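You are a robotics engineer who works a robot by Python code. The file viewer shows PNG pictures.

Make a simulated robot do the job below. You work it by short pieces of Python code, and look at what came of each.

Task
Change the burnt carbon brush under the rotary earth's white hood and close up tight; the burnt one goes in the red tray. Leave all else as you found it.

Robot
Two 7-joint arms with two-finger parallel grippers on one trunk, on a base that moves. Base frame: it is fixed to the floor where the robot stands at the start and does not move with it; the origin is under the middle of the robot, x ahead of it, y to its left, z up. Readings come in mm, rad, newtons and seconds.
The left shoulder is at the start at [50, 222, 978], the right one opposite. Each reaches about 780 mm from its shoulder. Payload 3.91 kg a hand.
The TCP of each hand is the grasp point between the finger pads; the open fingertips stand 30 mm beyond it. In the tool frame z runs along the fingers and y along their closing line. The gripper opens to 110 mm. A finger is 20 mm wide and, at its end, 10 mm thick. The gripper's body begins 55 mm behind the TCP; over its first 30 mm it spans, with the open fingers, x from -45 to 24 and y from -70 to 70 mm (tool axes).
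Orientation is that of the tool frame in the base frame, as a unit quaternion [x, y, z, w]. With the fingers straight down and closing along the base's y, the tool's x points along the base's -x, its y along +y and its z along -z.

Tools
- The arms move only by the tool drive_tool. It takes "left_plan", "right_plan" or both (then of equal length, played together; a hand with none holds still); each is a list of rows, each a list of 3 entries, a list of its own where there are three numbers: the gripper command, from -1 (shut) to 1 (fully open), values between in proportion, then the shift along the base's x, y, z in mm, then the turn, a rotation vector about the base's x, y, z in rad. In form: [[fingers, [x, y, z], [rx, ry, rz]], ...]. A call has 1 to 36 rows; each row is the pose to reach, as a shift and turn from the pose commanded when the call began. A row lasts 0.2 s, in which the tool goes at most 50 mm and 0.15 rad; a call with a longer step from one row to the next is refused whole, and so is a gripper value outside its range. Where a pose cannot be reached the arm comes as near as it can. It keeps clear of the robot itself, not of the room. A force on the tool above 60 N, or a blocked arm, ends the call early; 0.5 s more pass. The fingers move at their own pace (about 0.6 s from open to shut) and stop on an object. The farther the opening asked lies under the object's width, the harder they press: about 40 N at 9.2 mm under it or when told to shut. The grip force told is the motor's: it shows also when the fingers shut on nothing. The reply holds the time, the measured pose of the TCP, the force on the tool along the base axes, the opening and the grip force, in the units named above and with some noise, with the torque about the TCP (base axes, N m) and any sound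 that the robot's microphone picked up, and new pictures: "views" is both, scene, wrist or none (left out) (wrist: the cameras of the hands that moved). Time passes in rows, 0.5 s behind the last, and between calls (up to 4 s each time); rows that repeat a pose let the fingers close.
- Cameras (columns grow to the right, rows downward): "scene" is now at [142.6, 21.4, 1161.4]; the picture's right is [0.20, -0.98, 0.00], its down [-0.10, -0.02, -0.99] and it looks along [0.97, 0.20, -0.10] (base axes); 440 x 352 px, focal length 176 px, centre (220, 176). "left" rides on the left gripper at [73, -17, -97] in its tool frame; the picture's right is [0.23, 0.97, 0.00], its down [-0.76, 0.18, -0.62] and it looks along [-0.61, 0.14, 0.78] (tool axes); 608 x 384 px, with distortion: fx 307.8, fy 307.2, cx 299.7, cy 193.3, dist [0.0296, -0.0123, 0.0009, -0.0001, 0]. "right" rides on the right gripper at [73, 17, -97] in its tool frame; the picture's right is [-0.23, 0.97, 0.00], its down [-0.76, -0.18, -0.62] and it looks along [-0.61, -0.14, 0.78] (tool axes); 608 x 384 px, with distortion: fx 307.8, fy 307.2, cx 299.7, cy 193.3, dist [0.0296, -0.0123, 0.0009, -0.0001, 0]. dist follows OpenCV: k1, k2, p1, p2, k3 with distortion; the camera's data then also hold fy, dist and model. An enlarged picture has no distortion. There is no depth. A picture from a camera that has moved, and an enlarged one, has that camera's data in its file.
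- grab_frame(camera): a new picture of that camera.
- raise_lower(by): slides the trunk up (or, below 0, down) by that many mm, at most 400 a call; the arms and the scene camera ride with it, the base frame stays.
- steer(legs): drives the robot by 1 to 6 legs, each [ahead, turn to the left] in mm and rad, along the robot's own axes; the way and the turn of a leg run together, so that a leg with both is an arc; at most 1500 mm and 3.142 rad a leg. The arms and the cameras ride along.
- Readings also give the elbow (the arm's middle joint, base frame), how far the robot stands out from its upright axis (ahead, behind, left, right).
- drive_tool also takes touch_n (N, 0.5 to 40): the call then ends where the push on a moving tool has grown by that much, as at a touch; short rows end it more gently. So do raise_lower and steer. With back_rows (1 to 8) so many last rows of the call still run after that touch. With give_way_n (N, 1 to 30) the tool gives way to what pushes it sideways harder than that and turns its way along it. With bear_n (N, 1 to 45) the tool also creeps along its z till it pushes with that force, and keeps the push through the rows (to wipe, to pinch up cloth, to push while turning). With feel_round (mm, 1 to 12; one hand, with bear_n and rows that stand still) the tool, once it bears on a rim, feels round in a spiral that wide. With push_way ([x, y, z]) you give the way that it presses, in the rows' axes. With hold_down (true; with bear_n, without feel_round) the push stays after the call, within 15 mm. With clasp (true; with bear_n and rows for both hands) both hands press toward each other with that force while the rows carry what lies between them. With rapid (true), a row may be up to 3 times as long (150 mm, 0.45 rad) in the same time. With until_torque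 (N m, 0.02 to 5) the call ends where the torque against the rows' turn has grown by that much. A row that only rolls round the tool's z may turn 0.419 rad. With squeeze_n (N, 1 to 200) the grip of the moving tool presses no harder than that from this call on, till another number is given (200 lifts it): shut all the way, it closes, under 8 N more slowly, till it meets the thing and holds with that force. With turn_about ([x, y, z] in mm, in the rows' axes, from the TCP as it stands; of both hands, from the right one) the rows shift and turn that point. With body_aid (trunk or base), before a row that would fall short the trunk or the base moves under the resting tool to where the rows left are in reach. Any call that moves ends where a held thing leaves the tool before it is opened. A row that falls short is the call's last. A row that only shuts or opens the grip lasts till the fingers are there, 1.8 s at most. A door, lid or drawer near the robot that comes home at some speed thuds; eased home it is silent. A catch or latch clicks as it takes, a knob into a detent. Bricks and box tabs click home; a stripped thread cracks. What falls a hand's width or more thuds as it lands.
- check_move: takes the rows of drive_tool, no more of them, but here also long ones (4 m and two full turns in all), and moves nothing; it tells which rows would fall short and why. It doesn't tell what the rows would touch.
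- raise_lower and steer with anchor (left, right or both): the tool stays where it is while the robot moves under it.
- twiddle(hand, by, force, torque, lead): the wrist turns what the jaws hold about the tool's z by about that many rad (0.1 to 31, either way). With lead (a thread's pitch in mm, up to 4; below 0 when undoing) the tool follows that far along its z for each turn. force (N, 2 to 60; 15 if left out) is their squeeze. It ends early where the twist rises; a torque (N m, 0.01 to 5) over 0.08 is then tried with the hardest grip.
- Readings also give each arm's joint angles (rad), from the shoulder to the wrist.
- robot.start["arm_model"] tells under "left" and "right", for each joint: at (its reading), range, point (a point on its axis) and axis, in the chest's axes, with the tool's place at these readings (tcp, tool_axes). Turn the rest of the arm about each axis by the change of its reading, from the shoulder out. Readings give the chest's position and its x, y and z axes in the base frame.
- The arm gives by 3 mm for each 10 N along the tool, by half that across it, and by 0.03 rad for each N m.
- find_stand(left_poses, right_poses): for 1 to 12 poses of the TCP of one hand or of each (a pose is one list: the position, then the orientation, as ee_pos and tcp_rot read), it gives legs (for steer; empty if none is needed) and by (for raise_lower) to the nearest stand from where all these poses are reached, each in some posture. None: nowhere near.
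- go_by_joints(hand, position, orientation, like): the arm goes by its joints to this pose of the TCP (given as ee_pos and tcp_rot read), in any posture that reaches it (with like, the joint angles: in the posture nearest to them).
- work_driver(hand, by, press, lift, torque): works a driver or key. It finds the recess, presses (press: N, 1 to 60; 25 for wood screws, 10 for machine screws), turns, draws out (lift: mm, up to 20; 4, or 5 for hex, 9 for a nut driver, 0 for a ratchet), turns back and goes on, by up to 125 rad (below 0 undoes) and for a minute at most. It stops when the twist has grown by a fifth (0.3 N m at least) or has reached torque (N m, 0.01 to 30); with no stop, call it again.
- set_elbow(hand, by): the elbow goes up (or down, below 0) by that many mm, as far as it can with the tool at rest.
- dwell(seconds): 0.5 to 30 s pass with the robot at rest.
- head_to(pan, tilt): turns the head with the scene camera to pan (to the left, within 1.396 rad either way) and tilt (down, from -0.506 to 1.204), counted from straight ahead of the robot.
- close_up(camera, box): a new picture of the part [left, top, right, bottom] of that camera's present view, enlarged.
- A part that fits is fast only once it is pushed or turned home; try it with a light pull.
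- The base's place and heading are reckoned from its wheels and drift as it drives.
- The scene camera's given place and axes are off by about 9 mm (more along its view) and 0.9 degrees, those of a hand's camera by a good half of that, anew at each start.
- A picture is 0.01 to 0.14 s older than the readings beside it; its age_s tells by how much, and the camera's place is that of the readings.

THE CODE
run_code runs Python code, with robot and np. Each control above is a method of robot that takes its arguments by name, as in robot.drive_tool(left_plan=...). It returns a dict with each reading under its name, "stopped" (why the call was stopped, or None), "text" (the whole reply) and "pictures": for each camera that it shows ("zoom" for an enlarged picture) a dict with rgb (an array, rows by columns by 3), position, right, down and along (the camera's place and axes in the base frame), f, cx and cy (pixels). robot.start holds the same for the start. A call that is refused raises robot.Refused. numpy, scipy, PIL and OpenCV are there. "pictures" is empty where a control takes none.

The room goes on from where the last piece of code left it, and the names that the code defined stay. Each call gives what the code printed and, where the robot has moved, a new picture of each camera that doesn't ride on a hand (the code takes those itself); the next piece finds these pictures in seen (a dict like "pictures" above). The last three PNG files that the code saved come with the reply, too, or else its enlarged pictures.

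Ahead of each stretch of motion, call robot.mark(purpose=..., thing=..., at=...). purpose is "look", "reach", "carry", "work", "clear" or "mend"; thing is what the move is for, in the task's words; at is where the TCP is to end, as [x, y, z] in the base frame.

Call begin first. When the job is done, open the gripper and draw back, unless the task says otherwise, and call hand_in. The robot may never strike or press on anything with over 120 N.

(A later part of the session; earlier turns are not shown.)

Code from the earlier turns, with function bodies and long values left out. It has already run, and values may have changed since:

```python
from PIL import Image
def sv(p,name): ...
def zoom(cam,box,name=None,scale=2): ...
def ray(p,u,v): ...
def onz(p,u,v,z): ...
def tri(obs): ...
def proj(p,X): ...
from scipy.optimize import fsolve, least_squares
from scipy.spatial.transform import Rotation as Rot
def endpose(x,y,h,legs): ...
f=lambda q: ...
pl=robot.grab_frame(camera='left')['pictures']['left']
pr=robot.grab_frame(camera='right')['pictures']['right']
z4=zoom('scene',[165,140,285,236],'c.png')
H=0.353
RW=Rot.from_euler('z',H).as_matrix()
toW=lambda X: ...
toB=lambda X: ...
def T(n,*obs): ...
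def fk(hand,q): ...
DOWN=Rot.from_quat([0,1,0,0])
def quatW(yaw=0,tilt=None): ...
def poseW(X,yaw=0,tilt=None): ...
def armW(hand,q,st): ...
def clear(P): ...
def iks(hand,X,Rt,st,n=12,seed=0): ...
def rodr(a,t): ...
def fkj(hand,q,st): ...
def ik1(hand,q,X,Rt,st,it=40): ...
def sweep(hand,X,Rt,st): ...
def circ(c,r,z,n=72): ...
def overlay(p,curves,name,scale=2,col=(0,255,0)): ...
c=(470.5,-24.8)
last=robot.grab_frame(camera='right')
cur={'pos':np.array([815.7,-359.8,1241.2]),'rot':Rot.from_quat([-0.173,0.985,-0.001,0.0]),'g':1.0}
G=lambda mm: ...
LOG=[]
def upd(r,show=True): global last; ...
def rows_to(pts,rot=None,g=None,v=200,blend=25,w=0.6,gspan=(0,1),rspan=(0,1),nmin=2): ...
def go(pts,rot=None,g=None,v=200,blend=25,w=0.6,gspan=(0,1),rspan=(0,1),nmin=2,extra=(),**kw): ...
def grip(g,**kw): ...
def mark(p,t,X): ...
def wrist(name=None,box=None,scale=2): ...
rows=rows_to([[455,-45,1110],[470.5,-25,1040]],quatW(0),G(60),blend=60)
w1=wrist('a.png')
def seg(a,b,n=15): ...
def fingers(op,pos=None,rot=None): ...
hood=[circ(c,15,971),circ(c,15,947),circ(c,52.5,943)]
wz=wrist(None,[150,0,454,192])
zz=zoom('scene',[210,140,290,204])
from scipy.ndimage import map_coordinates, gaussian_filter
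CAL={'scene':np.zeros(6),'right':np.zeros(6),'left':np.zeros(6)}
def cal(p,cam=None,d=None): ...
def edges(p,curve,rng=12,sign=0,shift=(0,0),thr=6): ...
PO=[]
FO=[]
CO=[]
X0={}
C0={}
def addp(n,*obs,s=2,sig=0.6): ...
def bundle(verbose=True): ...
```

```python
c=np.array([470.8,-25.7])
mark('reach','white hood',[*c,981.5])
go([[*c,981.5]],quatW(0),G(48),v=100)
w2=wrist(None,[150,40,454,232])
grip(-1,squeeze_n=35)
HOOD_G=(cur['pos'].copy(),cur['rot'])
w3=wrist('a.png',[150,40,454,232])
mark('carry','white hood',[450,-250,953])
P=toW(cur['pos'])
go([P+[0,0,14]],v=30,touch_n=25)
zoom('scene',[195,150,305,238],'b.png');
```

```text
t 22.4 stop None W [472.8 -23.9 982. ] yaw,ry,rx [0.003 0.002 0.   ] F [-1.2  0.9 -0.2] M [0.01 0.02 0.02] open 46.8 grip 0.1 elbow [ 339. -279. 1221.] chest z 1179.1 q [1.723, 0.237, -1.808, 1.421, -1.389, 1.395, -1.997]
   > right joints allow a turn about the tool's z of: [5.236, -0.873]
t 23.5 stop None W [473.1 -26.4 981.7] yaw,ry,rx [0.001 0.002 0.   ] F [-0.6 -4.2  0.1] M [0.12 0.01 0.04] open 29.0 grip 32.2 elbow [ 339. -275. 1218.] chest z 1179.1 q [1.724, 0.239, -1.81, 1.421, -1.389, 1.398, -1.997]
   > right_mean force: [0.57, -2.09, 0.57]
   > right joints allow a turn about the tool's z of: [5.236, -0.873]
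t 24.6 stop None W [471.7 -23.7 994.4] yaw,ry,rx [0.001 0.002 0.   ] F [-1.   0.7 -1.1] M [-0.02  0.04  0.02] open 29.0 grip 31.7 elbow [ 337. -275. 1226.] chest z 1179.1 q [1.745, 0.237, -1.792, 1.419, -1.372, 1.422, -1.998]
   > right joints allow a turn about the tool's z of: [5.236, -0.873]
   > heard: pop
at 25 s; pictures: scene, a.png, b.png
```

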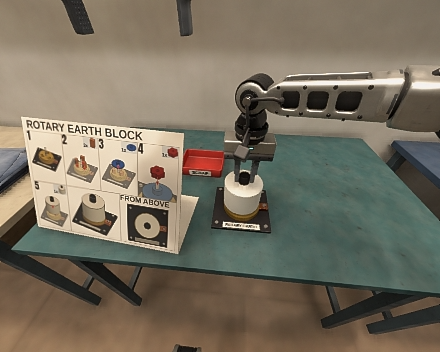

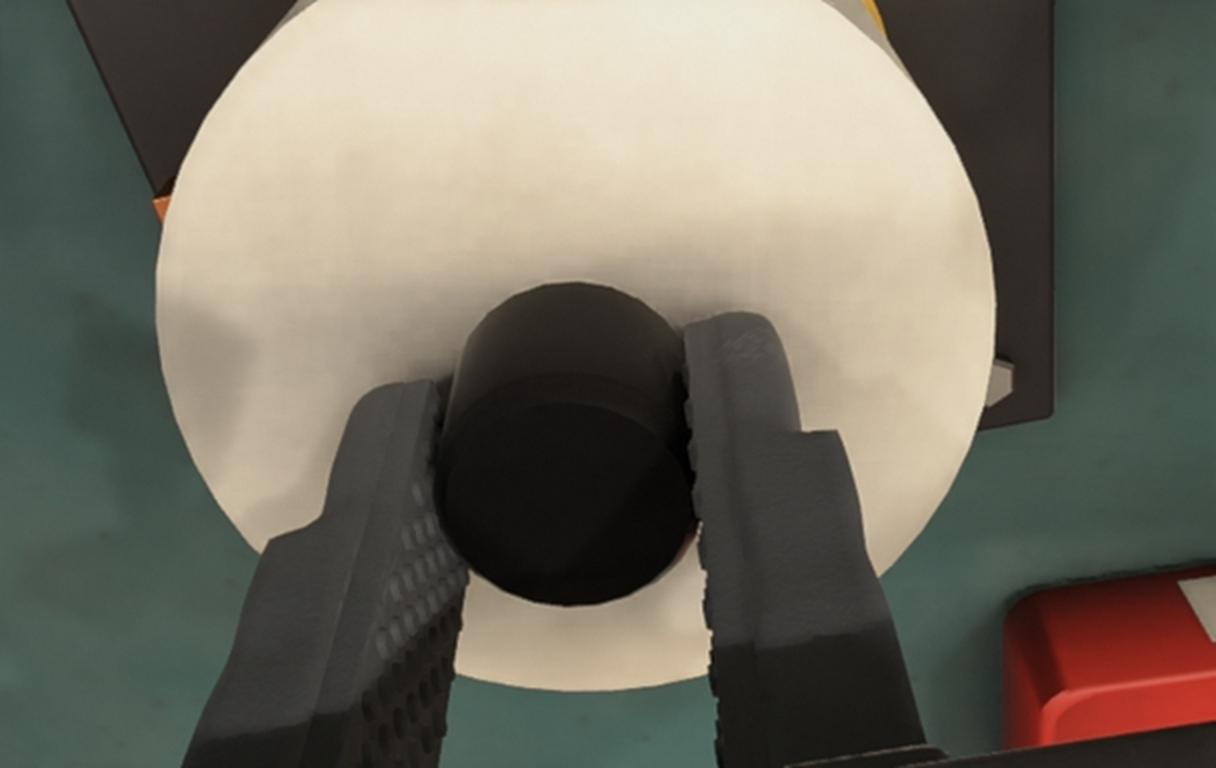

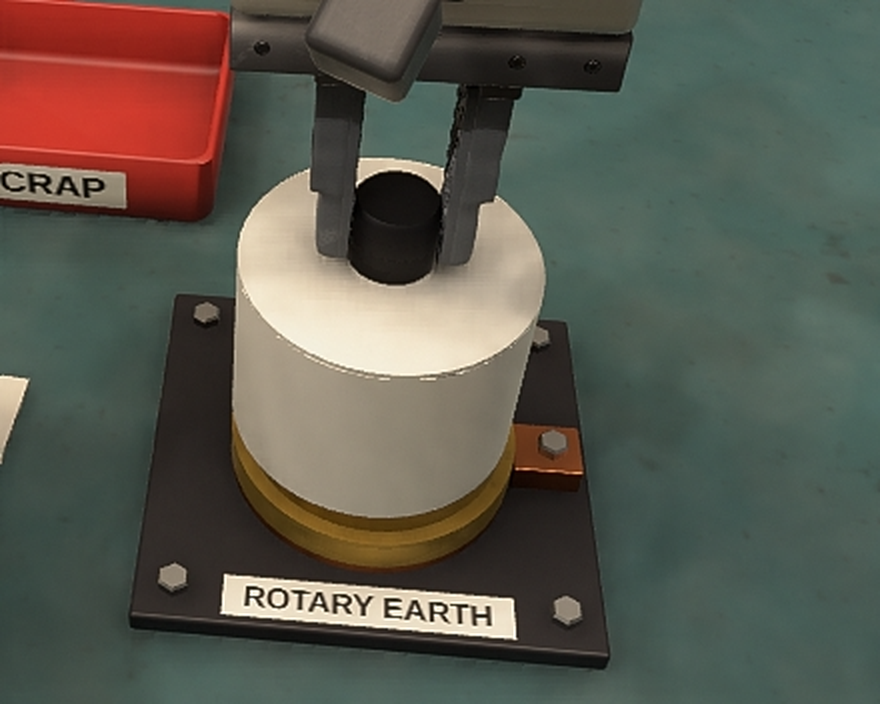

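```python
cur['cmd']=toB([471.6,-24.4,995.3])
_rows_to=rows_to
def go(pts,rot=None,g=None,v=200,blend=25,w=0.6,gspan=(0,1),rspan=(0,1),nmin=2,extra=(),frm='cmd',**kw):
    meas=cur['pos'].copy()
    if frm=='cmd': cur['pos']=cur['cmd'].copy()
    rows=rows_to(pts,rot,g,v,blend,w,gspan,rspan,nmin);cur['pos']=meas
    for e in extra: rows.append([float(e),rows[-1][1],rows[-1][2]])
    r=robot.drive_tool(right_plan=rows,**kw)
    upd(r)
    new=cur['cmd']+np.array(rows[-1][1])
    if r['stopped'] is None and np.linalg.norm(new-cur['pos'])<5 and 'bear_n' not in kw:
        cur['g']=rows[-1][0];print('   cmd',toW(new).round(1));cur['cmd']=new+0.15*(cur['pos']-new)
    else: cur['cmd']=cur['pos'].copy()
    return r
HP=np.array([530,-330.])
mark('carry','white hood',[*HP,953])
go([[472,-25,1092],[*HP,1050],[*HP,963]],quatW(0),blend=30)
go([[*HP,946]],v=20,touch_n=4)
s5=zoom('scene',[212,178,276,230],'a.png')
```

```text
t 28.2 stop None W [ 531.3 -329.6  963.8] yaw,ry,rx [ 0.001 -0.002 -0.002] F [-0.9 -0.5 -1.4] M [-0.01  0.03 -0.01] open 29.0 grip 31.3 elbow [ 264. -429. 1193.] chest z 1178.9 q [1.67, 0.82, -1.826, 1.265, -1.452, 1.419, -2.719]
   > right joints allow a turn about the tool's z of: [5.76, -0.175]
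   cmd [ 530. -330.  963.]
t 29.8 stop stopped in row 5 (right hand): the force on the tool changed by as much as was asked; the commanded pose now lies on the row's line, as far along as the tool got W [ 529.9 -329.8  955.1] yaw,ry,rx [ 0.001  0.    -0.002] F [ 0.2 -0.6  0.1] M [0.02 0.08 0.  ] open 29.0 grip 31.9 elbow [ 264. -425. 1187.] chest z 1178.8 q [1.651, 0.82, -1.826, 1.264, -1.459, 1.401, -2.719]
   > right joints allow a turn about the tool's z of: [5.76, -0.175]
   > stopped in row 5 (right hand): the force on the tool changed by as much as was asked; the commanded pose now lies on the row's line, as far along as the tool got
at 30 s; pictures: scene, a.png
```

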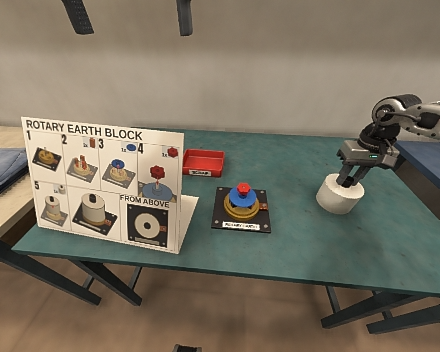

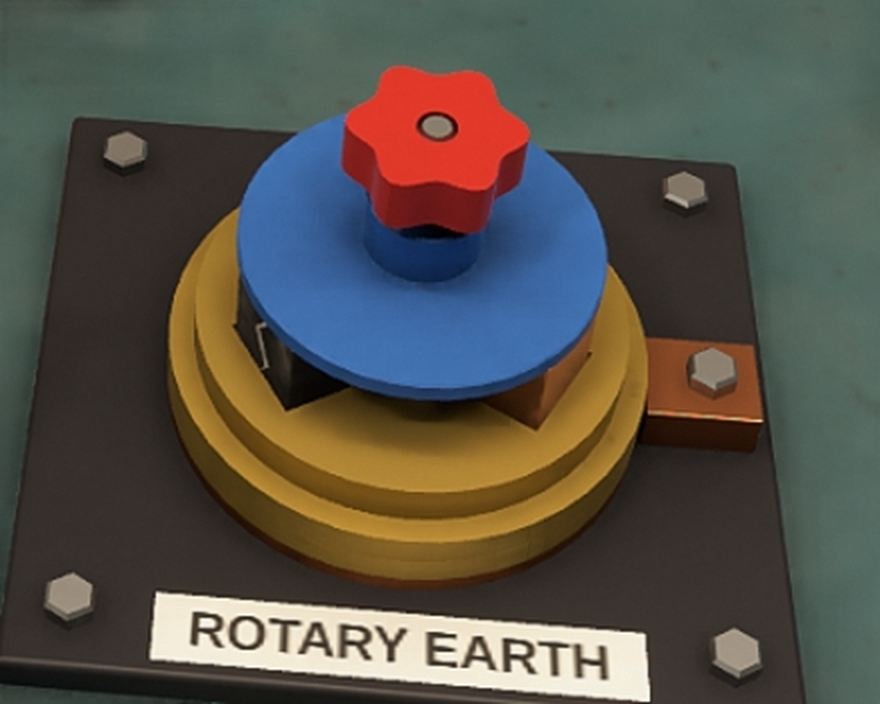

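```python
HOOD_SET=(cur['pos'].copy(),cur['rot'])
def onaxis(p,u,v,c):
    o,d=ray(cal(p),u,v);o=toW(o);d=d@RW
    t=((np.array(c)-o[:2])@d[:2])/(d[:2]@d[:2]);return o+t*d
def Z(p,u,v,z,s=2): return toW(onz(cal(p),u/s,v/s,z))
addp('boltFL',(s5,70,595));addp('boltBL',(s5,125,149));addp('boltFR',(s5,736,652));addp('lug',(s5,712,368));addp('boltBR',(s5,684,189),(pr,737,235))
CO.append(('hood',w2,edges(w2,np.r_[circ(c,51.2,944)[14:28],circ(c,51.2,944)[44:58]],14,-1,(-10,4)),1.5))
bundle()
print(onaxis(s5,218,63,c))
zt=onaxis(s5,218,63,c)[2]
for u,v in [(398,66),(486,72),(530,133),(489,189),(386,182),(343,121)]:
    X=Z(s5,u,v,zt)[:2]-Z(s5,436,126,zt)[:2];print(np.linalg.norm(X),np.degrees(np.arctan2(X[1],X[0])))
overlay(cal(s5),[circ(c,19,zt),circ(c,19,zt-14),circ(c,12.5,898),circ(c,40,898),circ(c,49,877),circ(c,54,868)],'a.png')
```

```text
scene [-0.495  1.411  5.271  0.003  0.003  0.005] +- [1.931 2.512 2.09  0.006 0.004 0.005]
right [ 2.124 -0.175 -1.887 -0.001 -0.001 -0.003] +- [0.444 0.53  1.154 0.003 0.003 0.003]
left [-1.551 -0.696  1.015  0.001 -0.002 -0.002] +- [2.477 2.428 3.598 0.004 0.004 0.005]
boltFL [404.769  44.025 860.204] +- [1.491 0.672 2.789]
boltBL [533.325  43.862 857.898] +- [1.526 0.568 2.754]
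boltFR [405.412 -92.82  857.45 ] +- [1.536 0.885 2.601]
lug [469.199 -91.848 868.812] +- [1.811 0.8   2.484]
cardfootBR [498.886 113.788 847.774] +- [1.536 0.977 3.023]
boltBR [534.815 -93.206 855.093] +- [2.562 0.944 3.199]
hood [470.326 -25.268 945.86   50.713] +- [0.722 0.377 1.221 0.269]
[0.5, 0.4, 0.3, 0.4, 0.3, 0.9, 0.7, 0.6, 0.0, 0.2, 0.4, 0.5, 0.5, 0.2, 0.3, 0.4, 2.3, 0.3, 0.5, 0.2, 0.2, 0.2, 0.1, 0.5, 0.8, 0.1, 1.2, 0.3, 0.4, 0.6, 0.2, 0.7]
[470.866 -25.038 938.108]
18.31776506001101 25.104559006463635
19.49676055471249 -32.44059677177055
18.949478422495876 -90.77781463295804
19.295685241136916 -147.6424974794116
19.07951530646266 148.43414826585467
18.85181492237132 90.87016121529115
at 30 s; pictures: a.png
```

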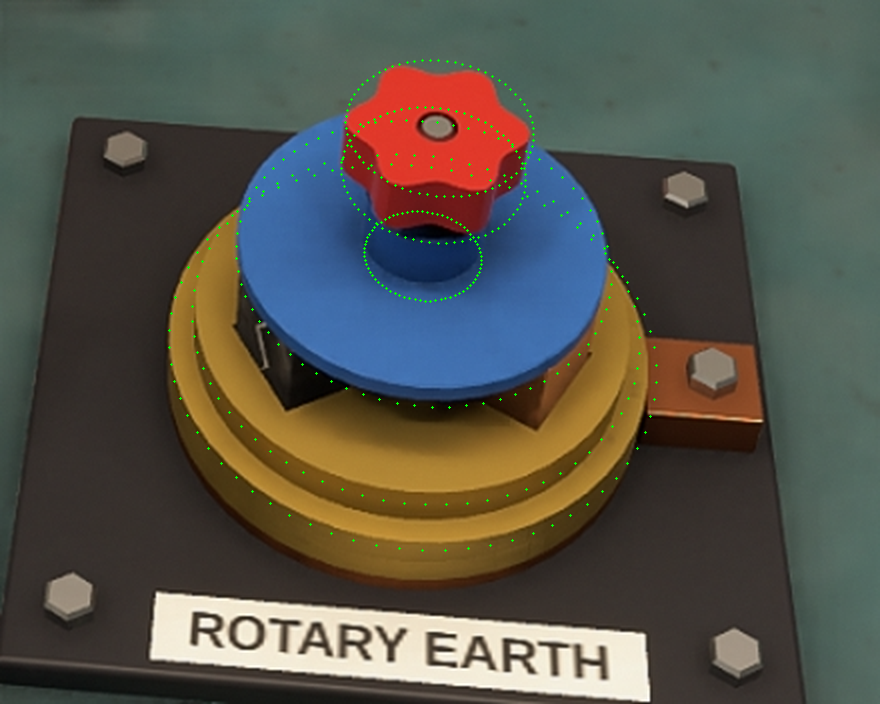

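```python
mark('clear','white hood',[*HP,1000])
grip(G(54))
c=np.array([470.5,-25.3])
mark('reach','red star nut',[*c,951])
YN=np.radians(-91)
go([[*HP,1020],[480,-70,1015],[*c,992]],quatW(YN),blend=35,w=0.72,rspan=(0.08,1))
w4=wrist('a.png',[150,0,454,192]);s6=zoom('scene',[205,150,285,230],'b.png')
```

```text
t 30.4 stop None W [ 530.  -330.   954.9] yaw,ry,rx [ 0.001  0.    -0.002] F [ 0.7  0.1 -0.5] M [ 0.03 -0.04  0.04] open 53.8 grip 0.1 elbow [ 264. -425. 1187.] chest z 1178.9 q [1.649, 0.82, -1.826, 1.262, -1.459, 1.401, -2.721]
   > right_mean force: [0.31, -0.18, 0.3]
   > right joints allow a turn about the tool's z of: [5.76, -0.175]
t 34.3 stop None W [469.6 -25.1 990.5] yaw,ry,rx [-1.591 -0.002 -0.003] F [0.5 0.  0.1] M [0.01 0.01 0.  ] open 53.8 grip 0.0 elbow [ 336. -276. 1229.] chest z 1177.9 q [1.766, 0.237, -1.836, 1.436, -1.353, 1.386, -0.4]
   > right joints allow a turn about the tool's z of: [3.491, -2.618]
   cmd [470.5 -25.3 992. ]
at 34 s; pictures: scene, a.png, b.png
```

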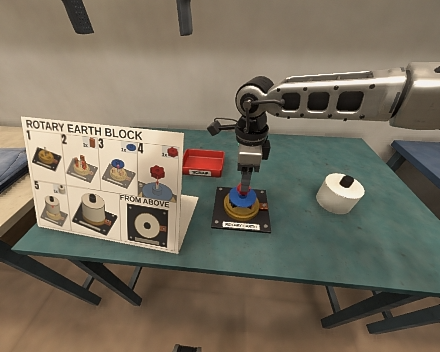

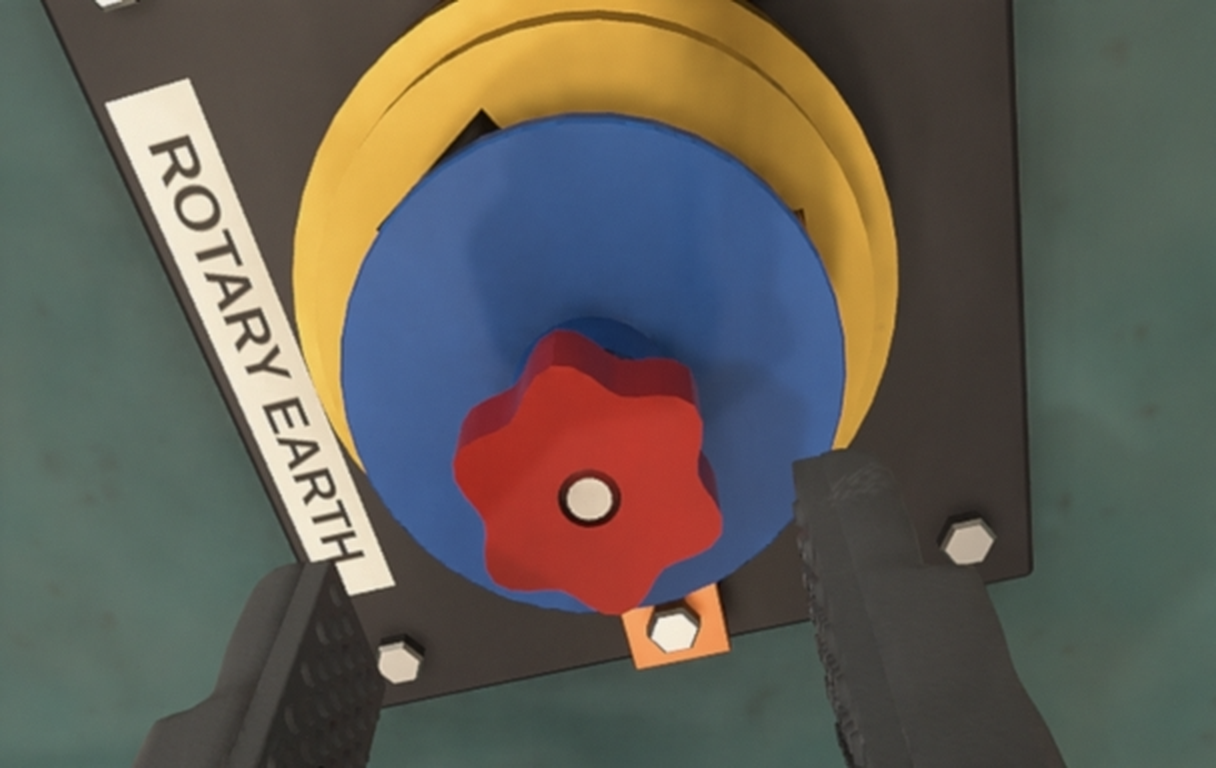

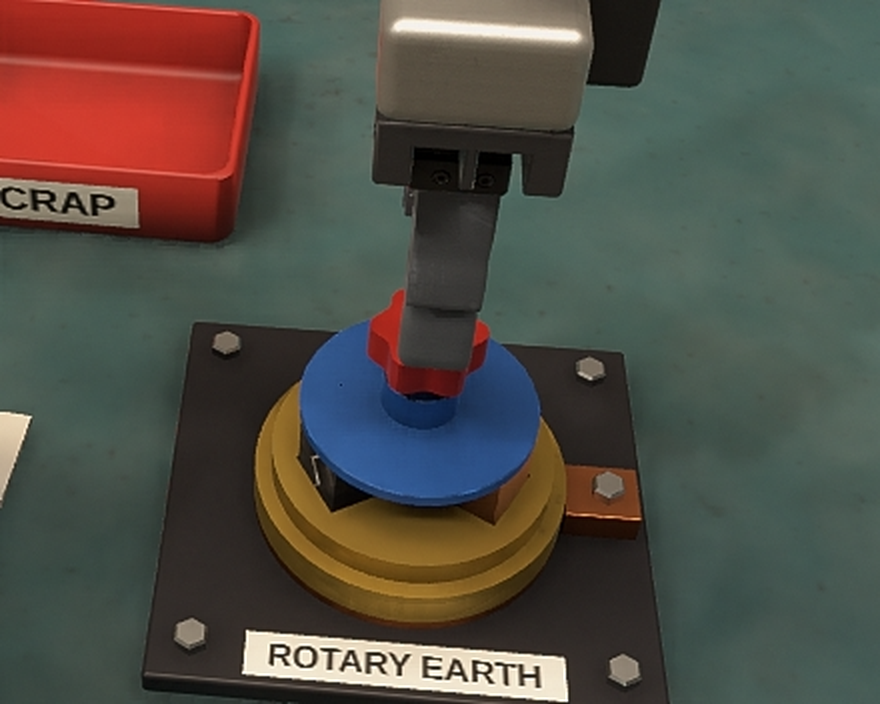

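```python
addp('boltFR',(w4,400,662));addp('boltBR',(w4,968,542));addp('lug',(w4,674,632));addp('stud',(w4,589,498),(s5,436,126))
FO.append((w4,cur['rot'].apply([10,26.9,30])+cur['pos'],794/2,463/2,2.0));FO.append((w4,cur['rot'].apply([10,-26.9,30])+cur['pos'],333/2,560/2,2.0))
C0['plate']=np.array([470.5,-25.3,903,39.])
arc=lambda c,r,z,a0,a1,n=30:np.c_[c[0]+r*np.cos(np.radians(np.linspace(a0,a1,n))),c[1]+r*np.sin(np.radians(np.linspace(a0,a1,n))),np.full(n,z)]
CO.append(('plate',s5,edges(cal(s5),arc(c,39.2,902,45,100,12),5),1.5));CO.append(('plate',s5,edges(cal(s5),arc(c,39.2,902,-105,-50,12),5),1.5))
CO.append(('plate',w4,edges(cal(w4),arc(c,39.2,902,-20,15,12),8),1.5));CO.append(('plate',w4,edges(cal(w4),arc(c,39.2,902,160,235,20),8),1.5))
bundle()
cs=X0['stud']
overlay(cal(w4),[circ(cs,19,cs[2]),circ(cs,19,cs[2]-14),circ(cs,C0['plate'][3],C0['plate'][2]),circ(cs,47.5,880),circ(cs,53,870)],'a.png')
overlay(cal(s5),[circ(cs,19,cs[2]),circ(cs,19,cs[2]-14),circ(cs,C0['plate'][3],C0['plate'][2]),circ(cs,12,C0['plate'][2]),circ(cs,12,917),circ(cs,47.5,880),circ(cs,53,870)],'b.png')
```

```text
scene [-1.826  2.006  7.025  0.006  0.007  0.008] +- [1.763 2.345 1.994 0.005 0.004 0.004]
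right [ 2.081  0.493  0.671 -0.002 -0.001 -0.001] +- [0.412 0.594 1.101 0.002 0.002 0.003]
left [-1.859 -0.174  3.071 -0.    -0.003 -0.001] +- [2.638 2.376 4.262 0.004 0.005 0.005]
boltFL [407.608  44.003 857.519] +- [1.279 0.563 2.545]
boltBL [535.824  43.202 856.343] +- [1.26  0.452 2.372]
boltFR [409.209 -93.811 852.254] +- [0.483 0.538 1.051]
lug [472.587 -92.894 865.221] +- [0.343 0.47  1.089]
cardfootBR [501.682 113.366 846.005] +- [1.241 0.927 2.636]
boltBR [536.682 -93.895 853.439] +- [0.532 0.63  1.463]
stud [472.151 -24.464 936.935] +- [0.266 0.478 0.719]
hood [472.627 -25.893 944.152  50.781] +- [0.694 0.281 1.131 0.263]
plate [471.117 -25.355 903.442  39.393] +- [0.281 0.266 0.993 0.273]
[0.7, 0.4, 0.4, 0.5, 0.3, 1.0, 0.7, 0.5, 0.1, 0.2, 0.6, 0.6, 0.5, 0.3, 0.2, 0.5, 2.1, 0.4, 0.4, 0.2, 0.2, 0.2, 0.7, 1.0, 0.4, 0.6, 0.1, 0.6, 2.9, 3.1, 2.1, 0.2, 0.7, 0.5, 2.9, 2.4, 0.6, 0.3, 0.7, 0.2, 0.7, 0.8, 3.1]
at 34 s; pictures: a.png, b.png
```

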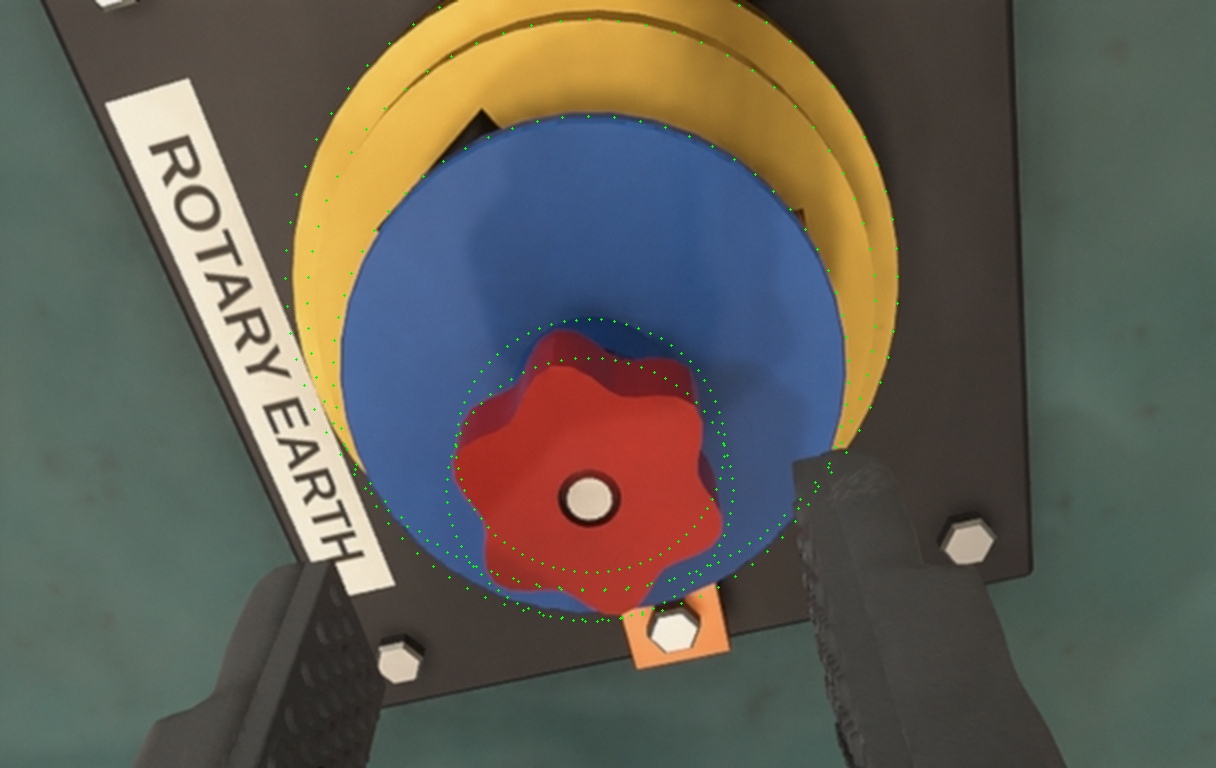

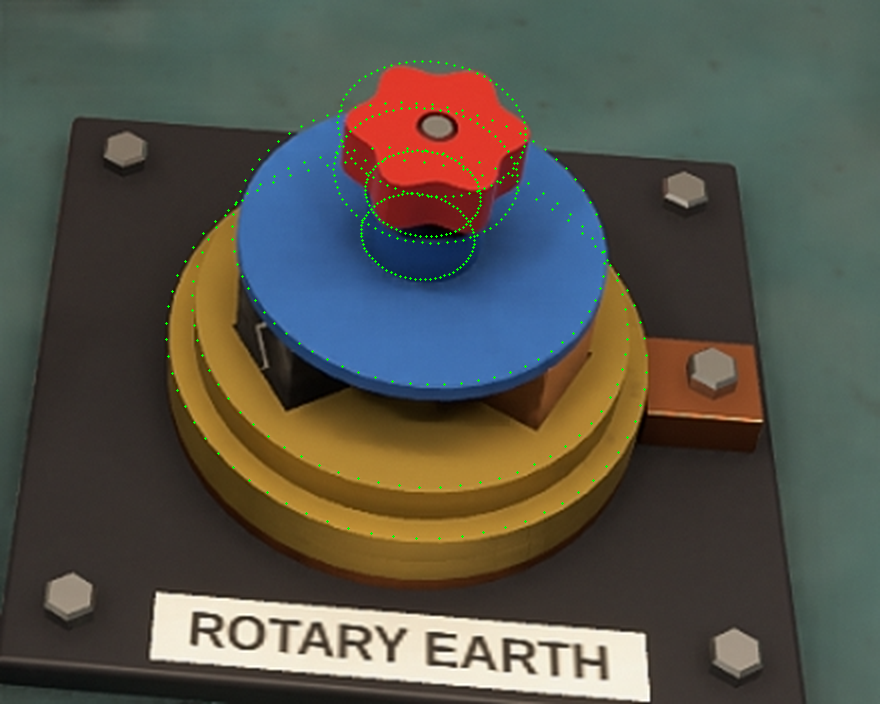

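```python
c=np.array([472.0,-24.8])
mark('reach','red star nut',[*c,950.5])
go([[*c,951]],quatW(YN),G(45),v=90)
w5=wrist('a.png',[200,70,400,196])
overlay(cal(w5),fingers(last['right_opening'])+[circ(c,19,937)],'a.png');s6=zoom('scene',[212,168,276,220],'b.png')
```

```text
t 35.5 stop None W [472.9 -26.1 948.7] yaw,ry,rx [-1.591 -0.001 -0.002] F [-0.2 -0.3 -0.6] M [-0.02 -0.   -0.01] open 46.1 grip 0.1 elbow [ 341. -274. 1210.] chest z 1178.0 q [1.695, 0.225, -1.873, 1.417, -1.407, 1.321, -0.4]
   > right joints allow a turn about the tool's z of: [3.491, -2.618]
   cmd [472.  -24.8 951. ]
at 35 s; pictures: scene, a.png, b.png
```

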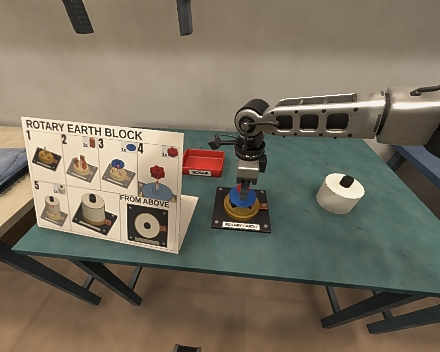

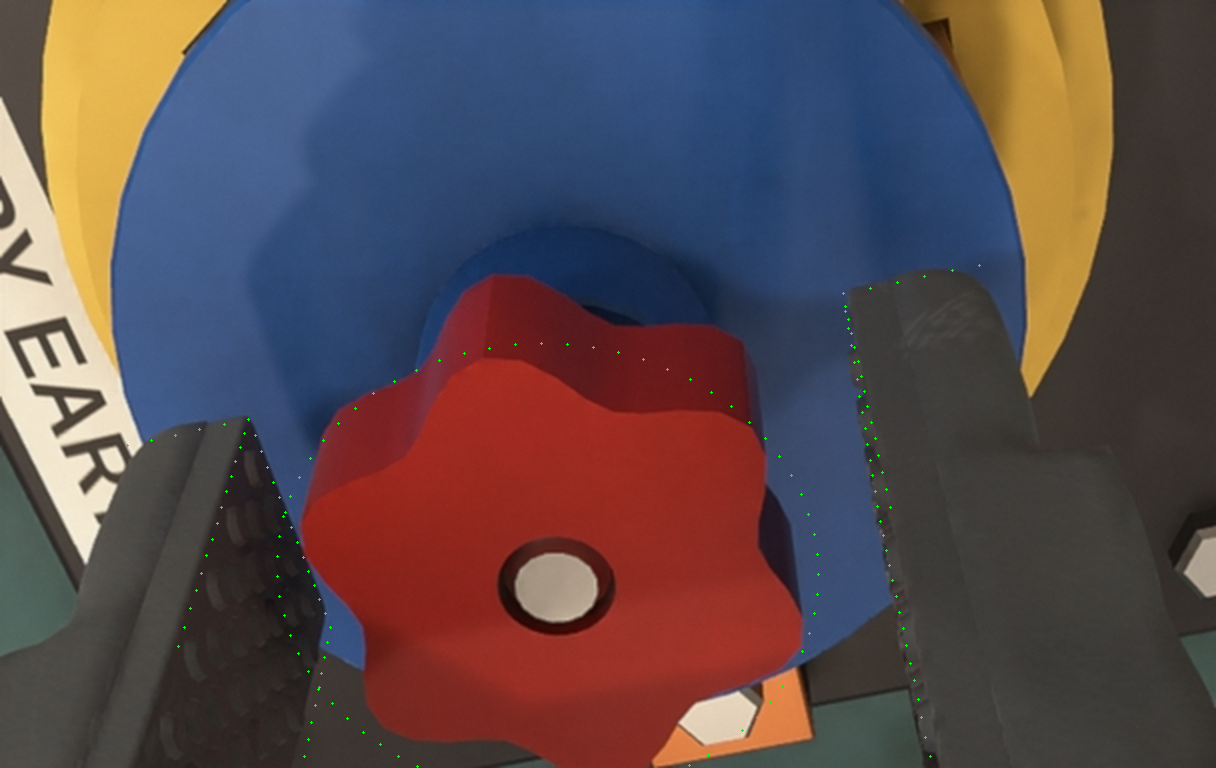

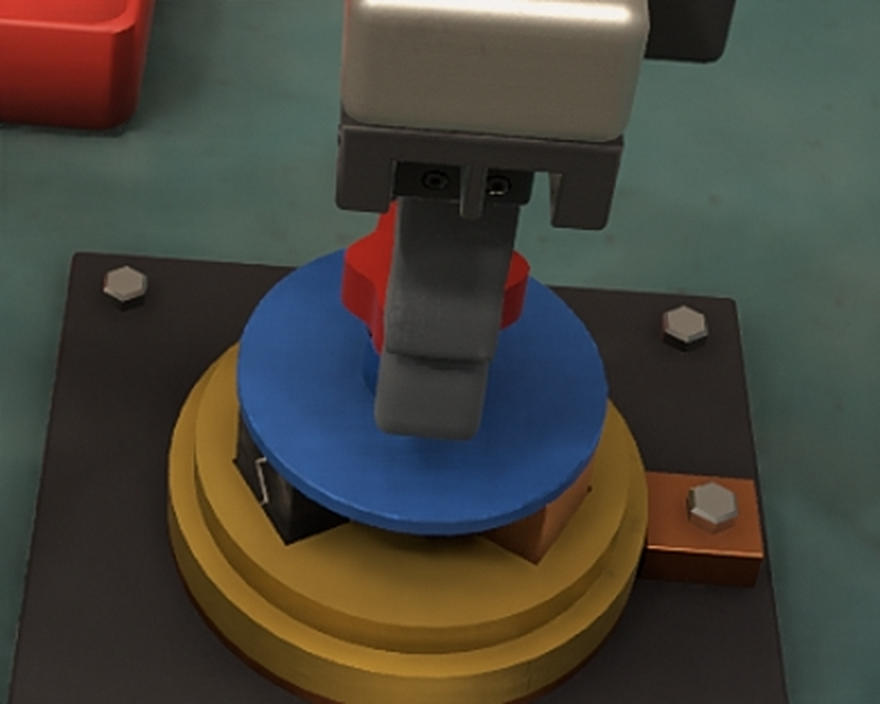

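```python
X,e=tri([(cal(w4),589/2,498/2),(cal(w5),556/2,587/2)]);print(toW(X),e)
X,e=tri([(cal(s5),436/2,126/2),(cal(w5),556/2,587/2)]);print(toW(X),e)
for z in (935,937,939): print(Z(w5,556,587,z),Z(w4,589,498,z),Z(s5,436,126,z))
print(toW(s5['position']),toW(s6['position']),toW(z4['position']),s5['along'],s6['along'],z4['along'])
for p in (pr,wz,w2,w3,w4,w5): print(p['rot'].inv().apply(p['position']-p['tcp']),p['rot'].inv().apply(p['along']),p['rot'].inv().apply(p['right']))
print([r['robot x, y, heading'] for r in LOG],[r['chest position'] for r in LOG])
```

```text
[472.55  -23.914 938.041] [0.3, 0.3]
[472.607 -25.256 936.576] [0.3, 0.3]
[472.224 -25.988 935.   ] [471.886 -25.245 935.   ] [474.333 -25.632 935.   ]
[472.616 -24.706 937.   ] [472.144 -24.29  937.   ] [472.403 -25.431 937.   ]
[473.008 -23.424 939.   ] [472.402 -23.335 939.   ] [470.472 -25.229 939.   ]
[ 129.486    7.817 1294.8  ] [ 129.58     7.782 1294.4  ] [ 129.58     7.782 1294.8  ] [ 0.658  0.318 -0.682] [ 0.658  0.318 -0.682] [ 0.658  0.318 -0.682]
[ 70.169  16.716 -98.809] [-0.608 -0.138  0.782] [-0.226  0.974 -0.003]
[ 71.155  16.976 -98.246] [-0.606 -0.139  0.783] [-0.225  0.974 -0.002]
[ 72.283  17.341 -99.152] [-0.608 -0.14   0.782] [-0.227  0.974 -0.002]
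[ 71.641  17.589 -99.253] [-0.607 -0.144  0.781] [-0.227  0.974  0.003]
[ 74.364  18.939 -98.099] [-0.607 -0.141  0.782] [-0.225  0.974  0.001]
[ 73.614  18.089 -98.899] [-0.608 -0.141  0.782] [-0.226  0.974  0.   ]
[[417.1, -322.2, 0.354], [417.1, -322.2, 0.354], [417.1, -322.2, 0.354], [417.0, -322.2, 0.354], [417.0, -322.2, 0.354], [417.1, -322.2, 0.354], [417.0, -322.2, 0.354], [417.0, -322.2, 0.354], [417.1, -322.2, 0.354]] [[416.0, -323.6, 1179.1], [414.8, -324.3, 1179.1], [414.8, -324.7, 1179.1], [414.8, -324.3, 1179.1], [414.9, -324.3, 1178.9], [414.7, -324.3, 1178.8], [414.7, -324.3, 1178.9], [415.3, -323.6, 1177.9], [415.4, -323.6, 1178.0]]
at 35 s; pictures: none, as the robot has not moved
```

```python
Mc=np.array([[-0.226,0.974,0],[0,0,0],[-0.6075,-0.141,0.7817]]);Mc[1]=np.cross(Mc[2],Mc[0]);Rc=Rot.from_matrix(Mc.T)
def tcpc(p):
    R=Rot.from_matrix(np.array([p['right'],p['down'],p['along']]).T)*Rc.inv()
    return np.array(p['position'])-R.apply([73,17,-97]),R
def fo(p,pt,u,v,s=2.0,ref=None):
    t,R=tcpc(ref or p);FO.append((p,R.apply(pt)+t,u/2,v/2,s))
FO.clear()
for p,pt,u,v in [(wz,[10,30.5,30],825,457),(wz,[10,-30.5,30],305,563),(wz,[-10,-30.5,30],360,692),(w4,[10,26.9,30],794,463),(w4,[10,-26.9,30],333,560),(w5,[10,23.05,30],847,290),(w5,[10,-23.05,30],245,416),(w5,[-10,-23.05,30],326,612)]: fo(p,pt,u,v)
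fo(zz,[10,30.5,30],265,324,1.0,wz);fo(zz,[10,-30.5,30],543,342,1.0,wz)
addp('stud',(w5,556,587));CO.pop()
bundle()
print('tcp by cam',toW(tcpc(w5)[0]))
dv=X0['stud']-toW(tcpc(w5)[0]);print(dv)
```

```text
scene [-1.38  -0.503  7.045  0.003  0.005  0.004] +- [1.541 2.039 1.735 0.004 0.003 0.003]
right [ 2.877  1.024 -0.744 -0.004 -0.001 -0.004] +- [0.297 0.361 0.743 0.002 0.002 0.003]
left [-1.918  0.144  2.761 -0.    -0.002 -0.002] +- [2.595 2.365 4.078 0.004 0.005 0.005]
boltFL [407.786  44.007 859.187] +- [1.246 0.503 2.507]
boltBL [536.022  43.789 857.522] +- [1.19  0.397 2.173]
boltFR [409.955 -93.688 854.327] +- [0.451 0.511 0.905]
lug [473.23  -92.519 867.246] +- [0.364 0.473 0.949]
cardfootBR [501.665 113.801 847.154] +- [1.178 0.874 2.48 ]
boltBR [537.16  -93.37  855.467] +- [0.391 0.575 1.188]
stud [473.287 -24.854 938.157] +- [0.175 0.265 0.496]
hood [472.547 -25.196 946.135  50.694] +- [0.468 0.215 0.977 0.258]
plate [472.622 -24.907 903.684  39.325] +- [0.396 0.242 0.862 0.25 ]
[0.5, 0.6, 0.4, 0.5, 0.3, 0.9, 0.7, 0.6, 0.1, 0.2, 0.5, 1.1, 0.3, 0.5, 0.4, 0.4, 2.0, 0.2, 0.4, 0.2, 0.1, 0.6, 0.1, 0.7, 0.1, 0.1, 0.6, 2.7, 0.3, 0.4, 0.6, 0.4, 1.2, 0.6, 0.6, 0.3, 0.8, 2.1, 0.2, 0.4, 0.6, 0.2, 0.8, 0.2, 0.6, 0.1]
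tcp by cam [473.994 -25.518 950.609]
[ -0.707   0.664 -12.452]
at 35 s; pictures: none, as the robot has not moved
```

```python
def nudge(d,g=None,rv=(0,0,0),n=1,**kw):
    g=cur['g'] if g is None else g;d=RW@np.array(d,float);rv=RW@np.array(rv,float)
    r=robot.drive_tool(right_plan=[[float(g),(d*k/n).tolist(),(rv*k/n).tolist()] for k in range(1,n+1)],**kw);upd(r);cur['g']=g
    cur['cmd']=cur['cmd']+d if r['stopped'] is None and 'bear_n' not in kw else cur['pos'].copy()
    return r
mark('work','red star nut',[472,-25.4,951])
nudge([-0.9,0.6,0.8],G(40))
grip(-1,squeeze_n=20)
NUT_G=(cur['pos'].copy(),cur['rot'])
w6=wrist(None,[200,70,400,196])
r=upd(robot.twiddle(hand='right',by=-6.283,force=20,torque=1.5,lead=-1.5))
w7=wrist('a.png',[200,70,400,196]);s7=zoom('scene',[212,168,276,220],'b.png');print(toW(tcpc(w6)[0]),toW(tcpc(w7)[0]))
```

```text
t 36.2 stop None W [471.8 -24.4 950.6] yaw,ry,rx [-1.581 -0.002 -0.003] F [-0.1 -0.3  0.3] M [-0.03 -0.01 -0.02] open 40.4 grip 0.1 elbow [ 339. -272. 1210.] chest z 1178.0 q [1.696, 0.225, -1.871, 1.422, -1.407, 1.323, -0.405]
   > right joints allow a turn about the tool's z of: [3.491, -2.618]
t 37.0 stop None W [472.2 -24.3 950.7] yaw,ry,rx [-1.581 -0.002 -0.003] F [-1.   0.4 -1.1] M [-0.    0.04 -0.02] open 31.5 grip 18.2 elbow [ 339. -272. 1210.] chest z 1178.0 q [1.696, 0.225, -1.871, 1.421, -1.407, 1.325, -0.405]
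   > right_mean force: [0.41, 0.26, 0.2]
   > right joints allow a turn about the tool's z of: [3.491, -2.618]
t 53.4 stop None W [471.7 -25.4 955.4] yaw,ry,rx [-1.581  0.003 -0.007] F [ 0.3 -0.1  0.7] M [-0.03 -0.01  0.  ] open 48.3 grip 0.0 elbow [ 342. -278. 1179.] chest z 1178.1 q [1.578, 0.25, -1.691, 1.415, -1.546, 1.461, -0.4]
   > right_mean force: [-0.09, 0.34, -2.37]
   > fingers rolled: -6.283
   > strokes: 4
[472.    -24.886 951.772] [472.479 -24.831 954.686]
at 53 s; pictures: scene, a.png, b.png
```

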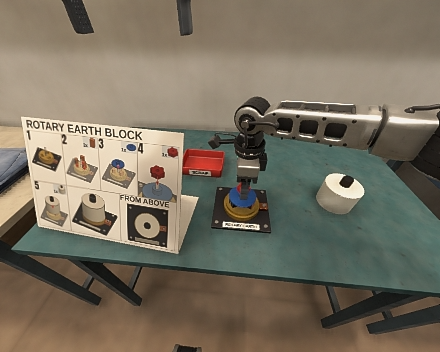

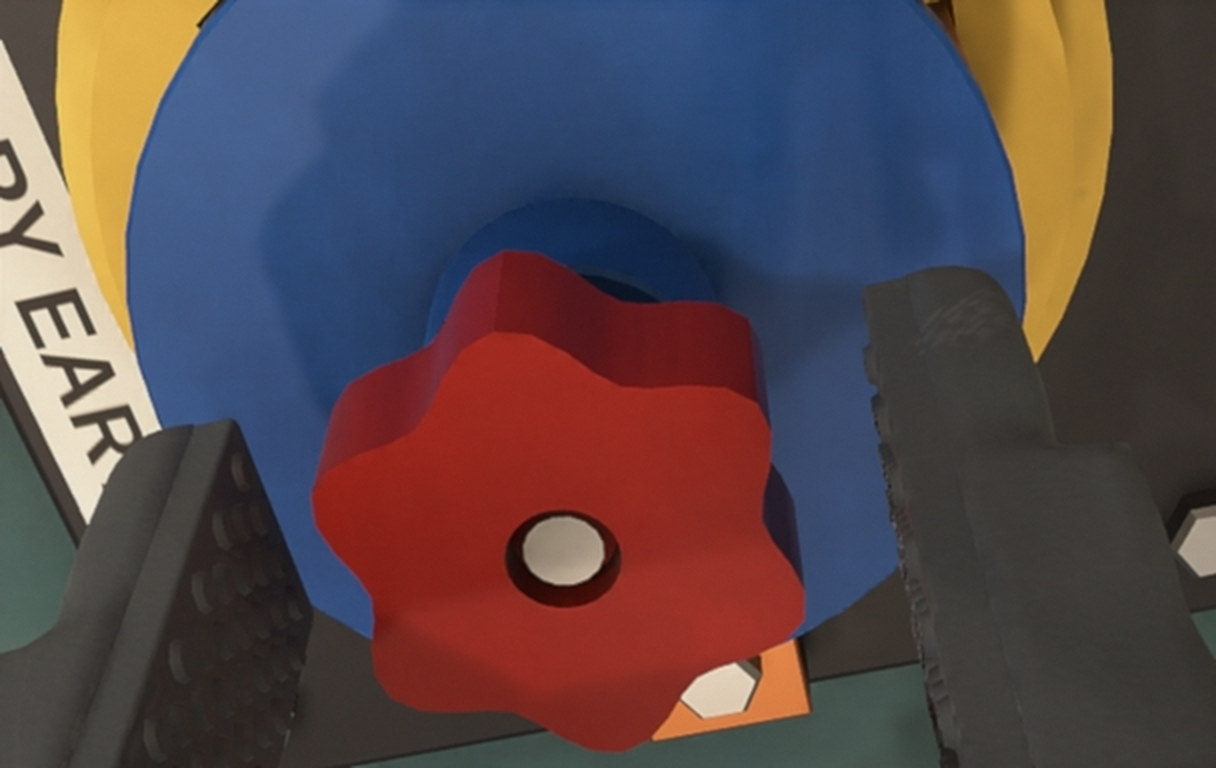

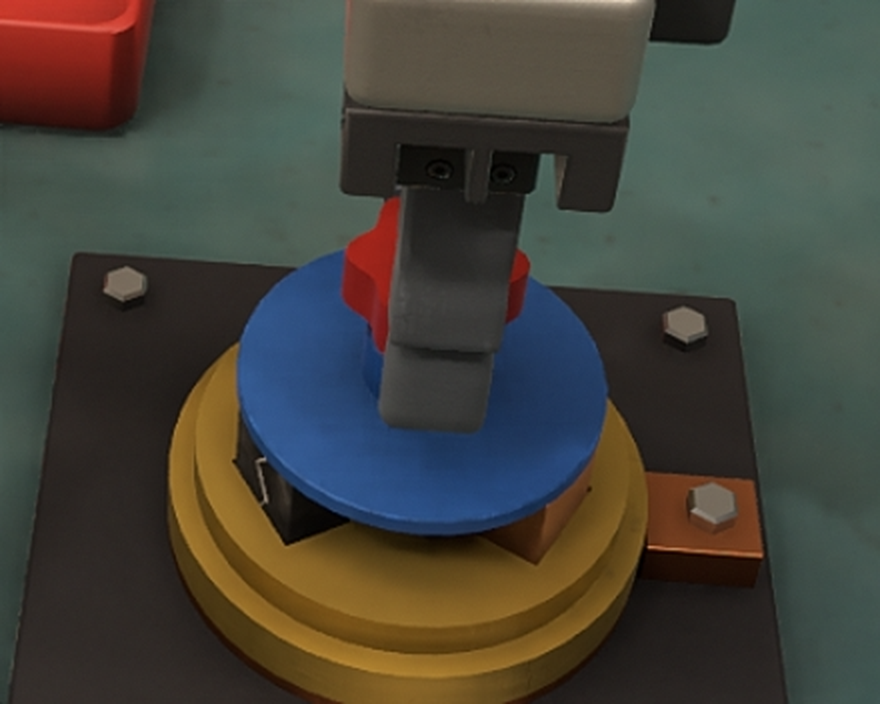

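```python
r=upd(robot.twiddle(hand='right',by=-25.133,force=15,lead=-1.2))
w7=wrist('a.png',[200,70,400,196]);s7=zoom('scene',[212,168,276,220],'b.png');print(toW(tcpc(w7)[0]))
```

```text
t 109.4 stop it has come off its thread and is still held W [471.9 -26.4 961.7] yaw,ry,rx [ 0.53   0.007 -0.011] F [ 0.2 -0.7  0.2] M [-0.02  0.01  0.03] open 31.4 grip 11.9 elbow [ 342. -278. 1162.] chest z 1178.0 q [1.518, 0.251, -1.58, 1.41, -1.614, 1.552, -2.513]
   > fingers rolled: -20.944
   > strokes: 8
   > stopped: it has come off its thread and is still held
[473.161 -25.899 963.793]
at 109 s; pictures: scene, a.png, b.png
```

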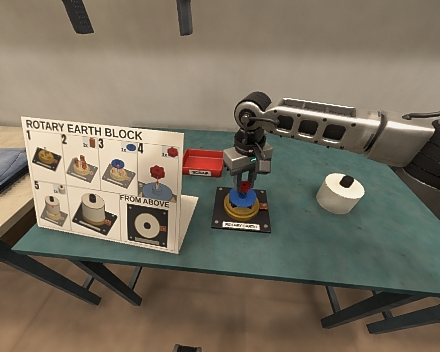

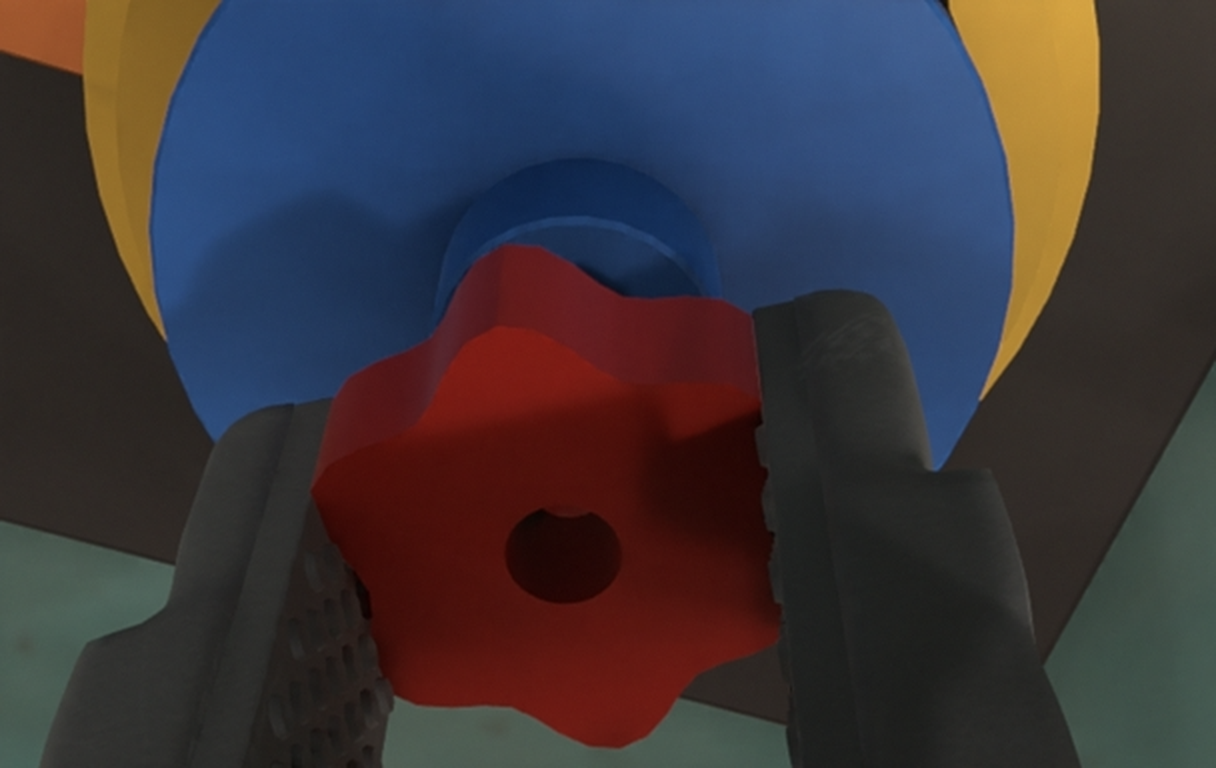

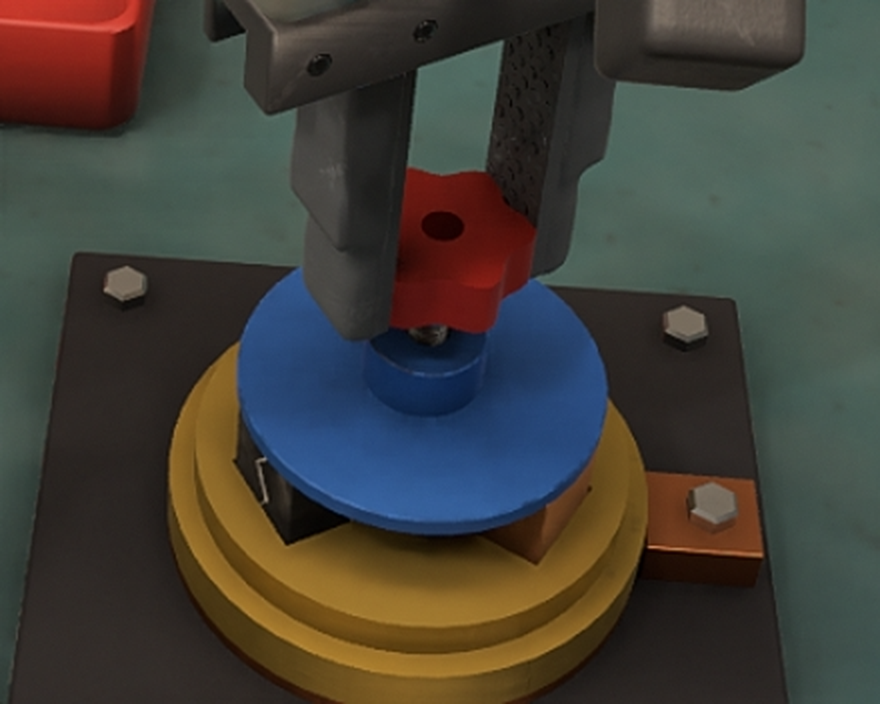

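```python
cur['g']=-1.0
def camtcp():
    p=robot.grab_frame(camera='right')['pictures']['right'];return tcpc(p)
_upd=upd
def upd(r,show=True):
    _upd(r,show);t,R=camtcp();cur['rep']=cur['pos'];cur['cam']=t
    if show: print('   camTCP',toW(t).round(1),(Rot.from_euler('z',-H)*R*DOWN.inv()).as_euler('zyx'))
    cur['pos']=t;cur['rot']=Rot.concatenate([R,cur['rot']]).mean()
    return r
for i in range(3): print(toW(camtcp()[0]))
cur['pos']=camtcp()[0];cur['cmd']=cur['pos'].copy()
NP=np.array([385,-245.])
mark('carry','red star nut',[*NP,878])
go([[473,-25.5,1005],[*NP,960],[*NP,888]],quatW(-0.5),blend=22,rspan=(0.1,0.9))
go([[*NP,870]],v=20,touch_n=3)
zoom('scene',[212,168,276,220],'b.png');wrist('a.png',[200,70,400,196]);
```

```text
[473.161 -25.899 963.793]
[473.161 -25.899 963.793]
[473.161 -25.899 963.793]
t 112.8 stop None W [ 383.4 -245.7  887.1] yaw,ry,rx [-0.505 -0.002 -0.005] F [ 0.5 -0.2 -0.1] M [ 0.01 -0.01 -0.01] open 31.2 grip 19.1 elbow [ 213. -467. 1140.] chest z 1177.4 q [1.353, 1.03, -1.656, 1.993, -1.791, 1.374, -1.648]
   > right joints allow a turn about the tool's z of: [4.712, -1.396]
   camTCP [ 386.1 -245.3  888.4] [-0.506 -0.002 -0.003]
   cmd [ 385. -245.  888.]
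t 114.6 stop stopped in row 6 (right hand): the force on the tool changed by as much as was asked; the commanded pose now lies on the row's line, as far along as the tool got W [ 384.5 -245.   875.2] yaw,ry,rx [-0.503 -0.003 -0.003] F [0.3 0.5 0.9] M [ 0.   -0.02 -0.01] open 31.2 grip 19.5 elbow [ 216. -467. 1134.] chest z 1177.4 q [1.33, 1.018, -1.665, 1.976, -1.813, 1.351, -1.648]
   > right joints allow a turn about the tool's z of: [4.712, -1.396]
   > stopped in row 6 (right hand): the force on the tool changed by as much as was asked; the commanded pose now lies on the row's line, as far along as the tool got
   camTCP [ 386.3 -244.4  876.6] [-0.507 -0.001 -0.003]
at 115 s; pictures: scene, b.png, a.png
```

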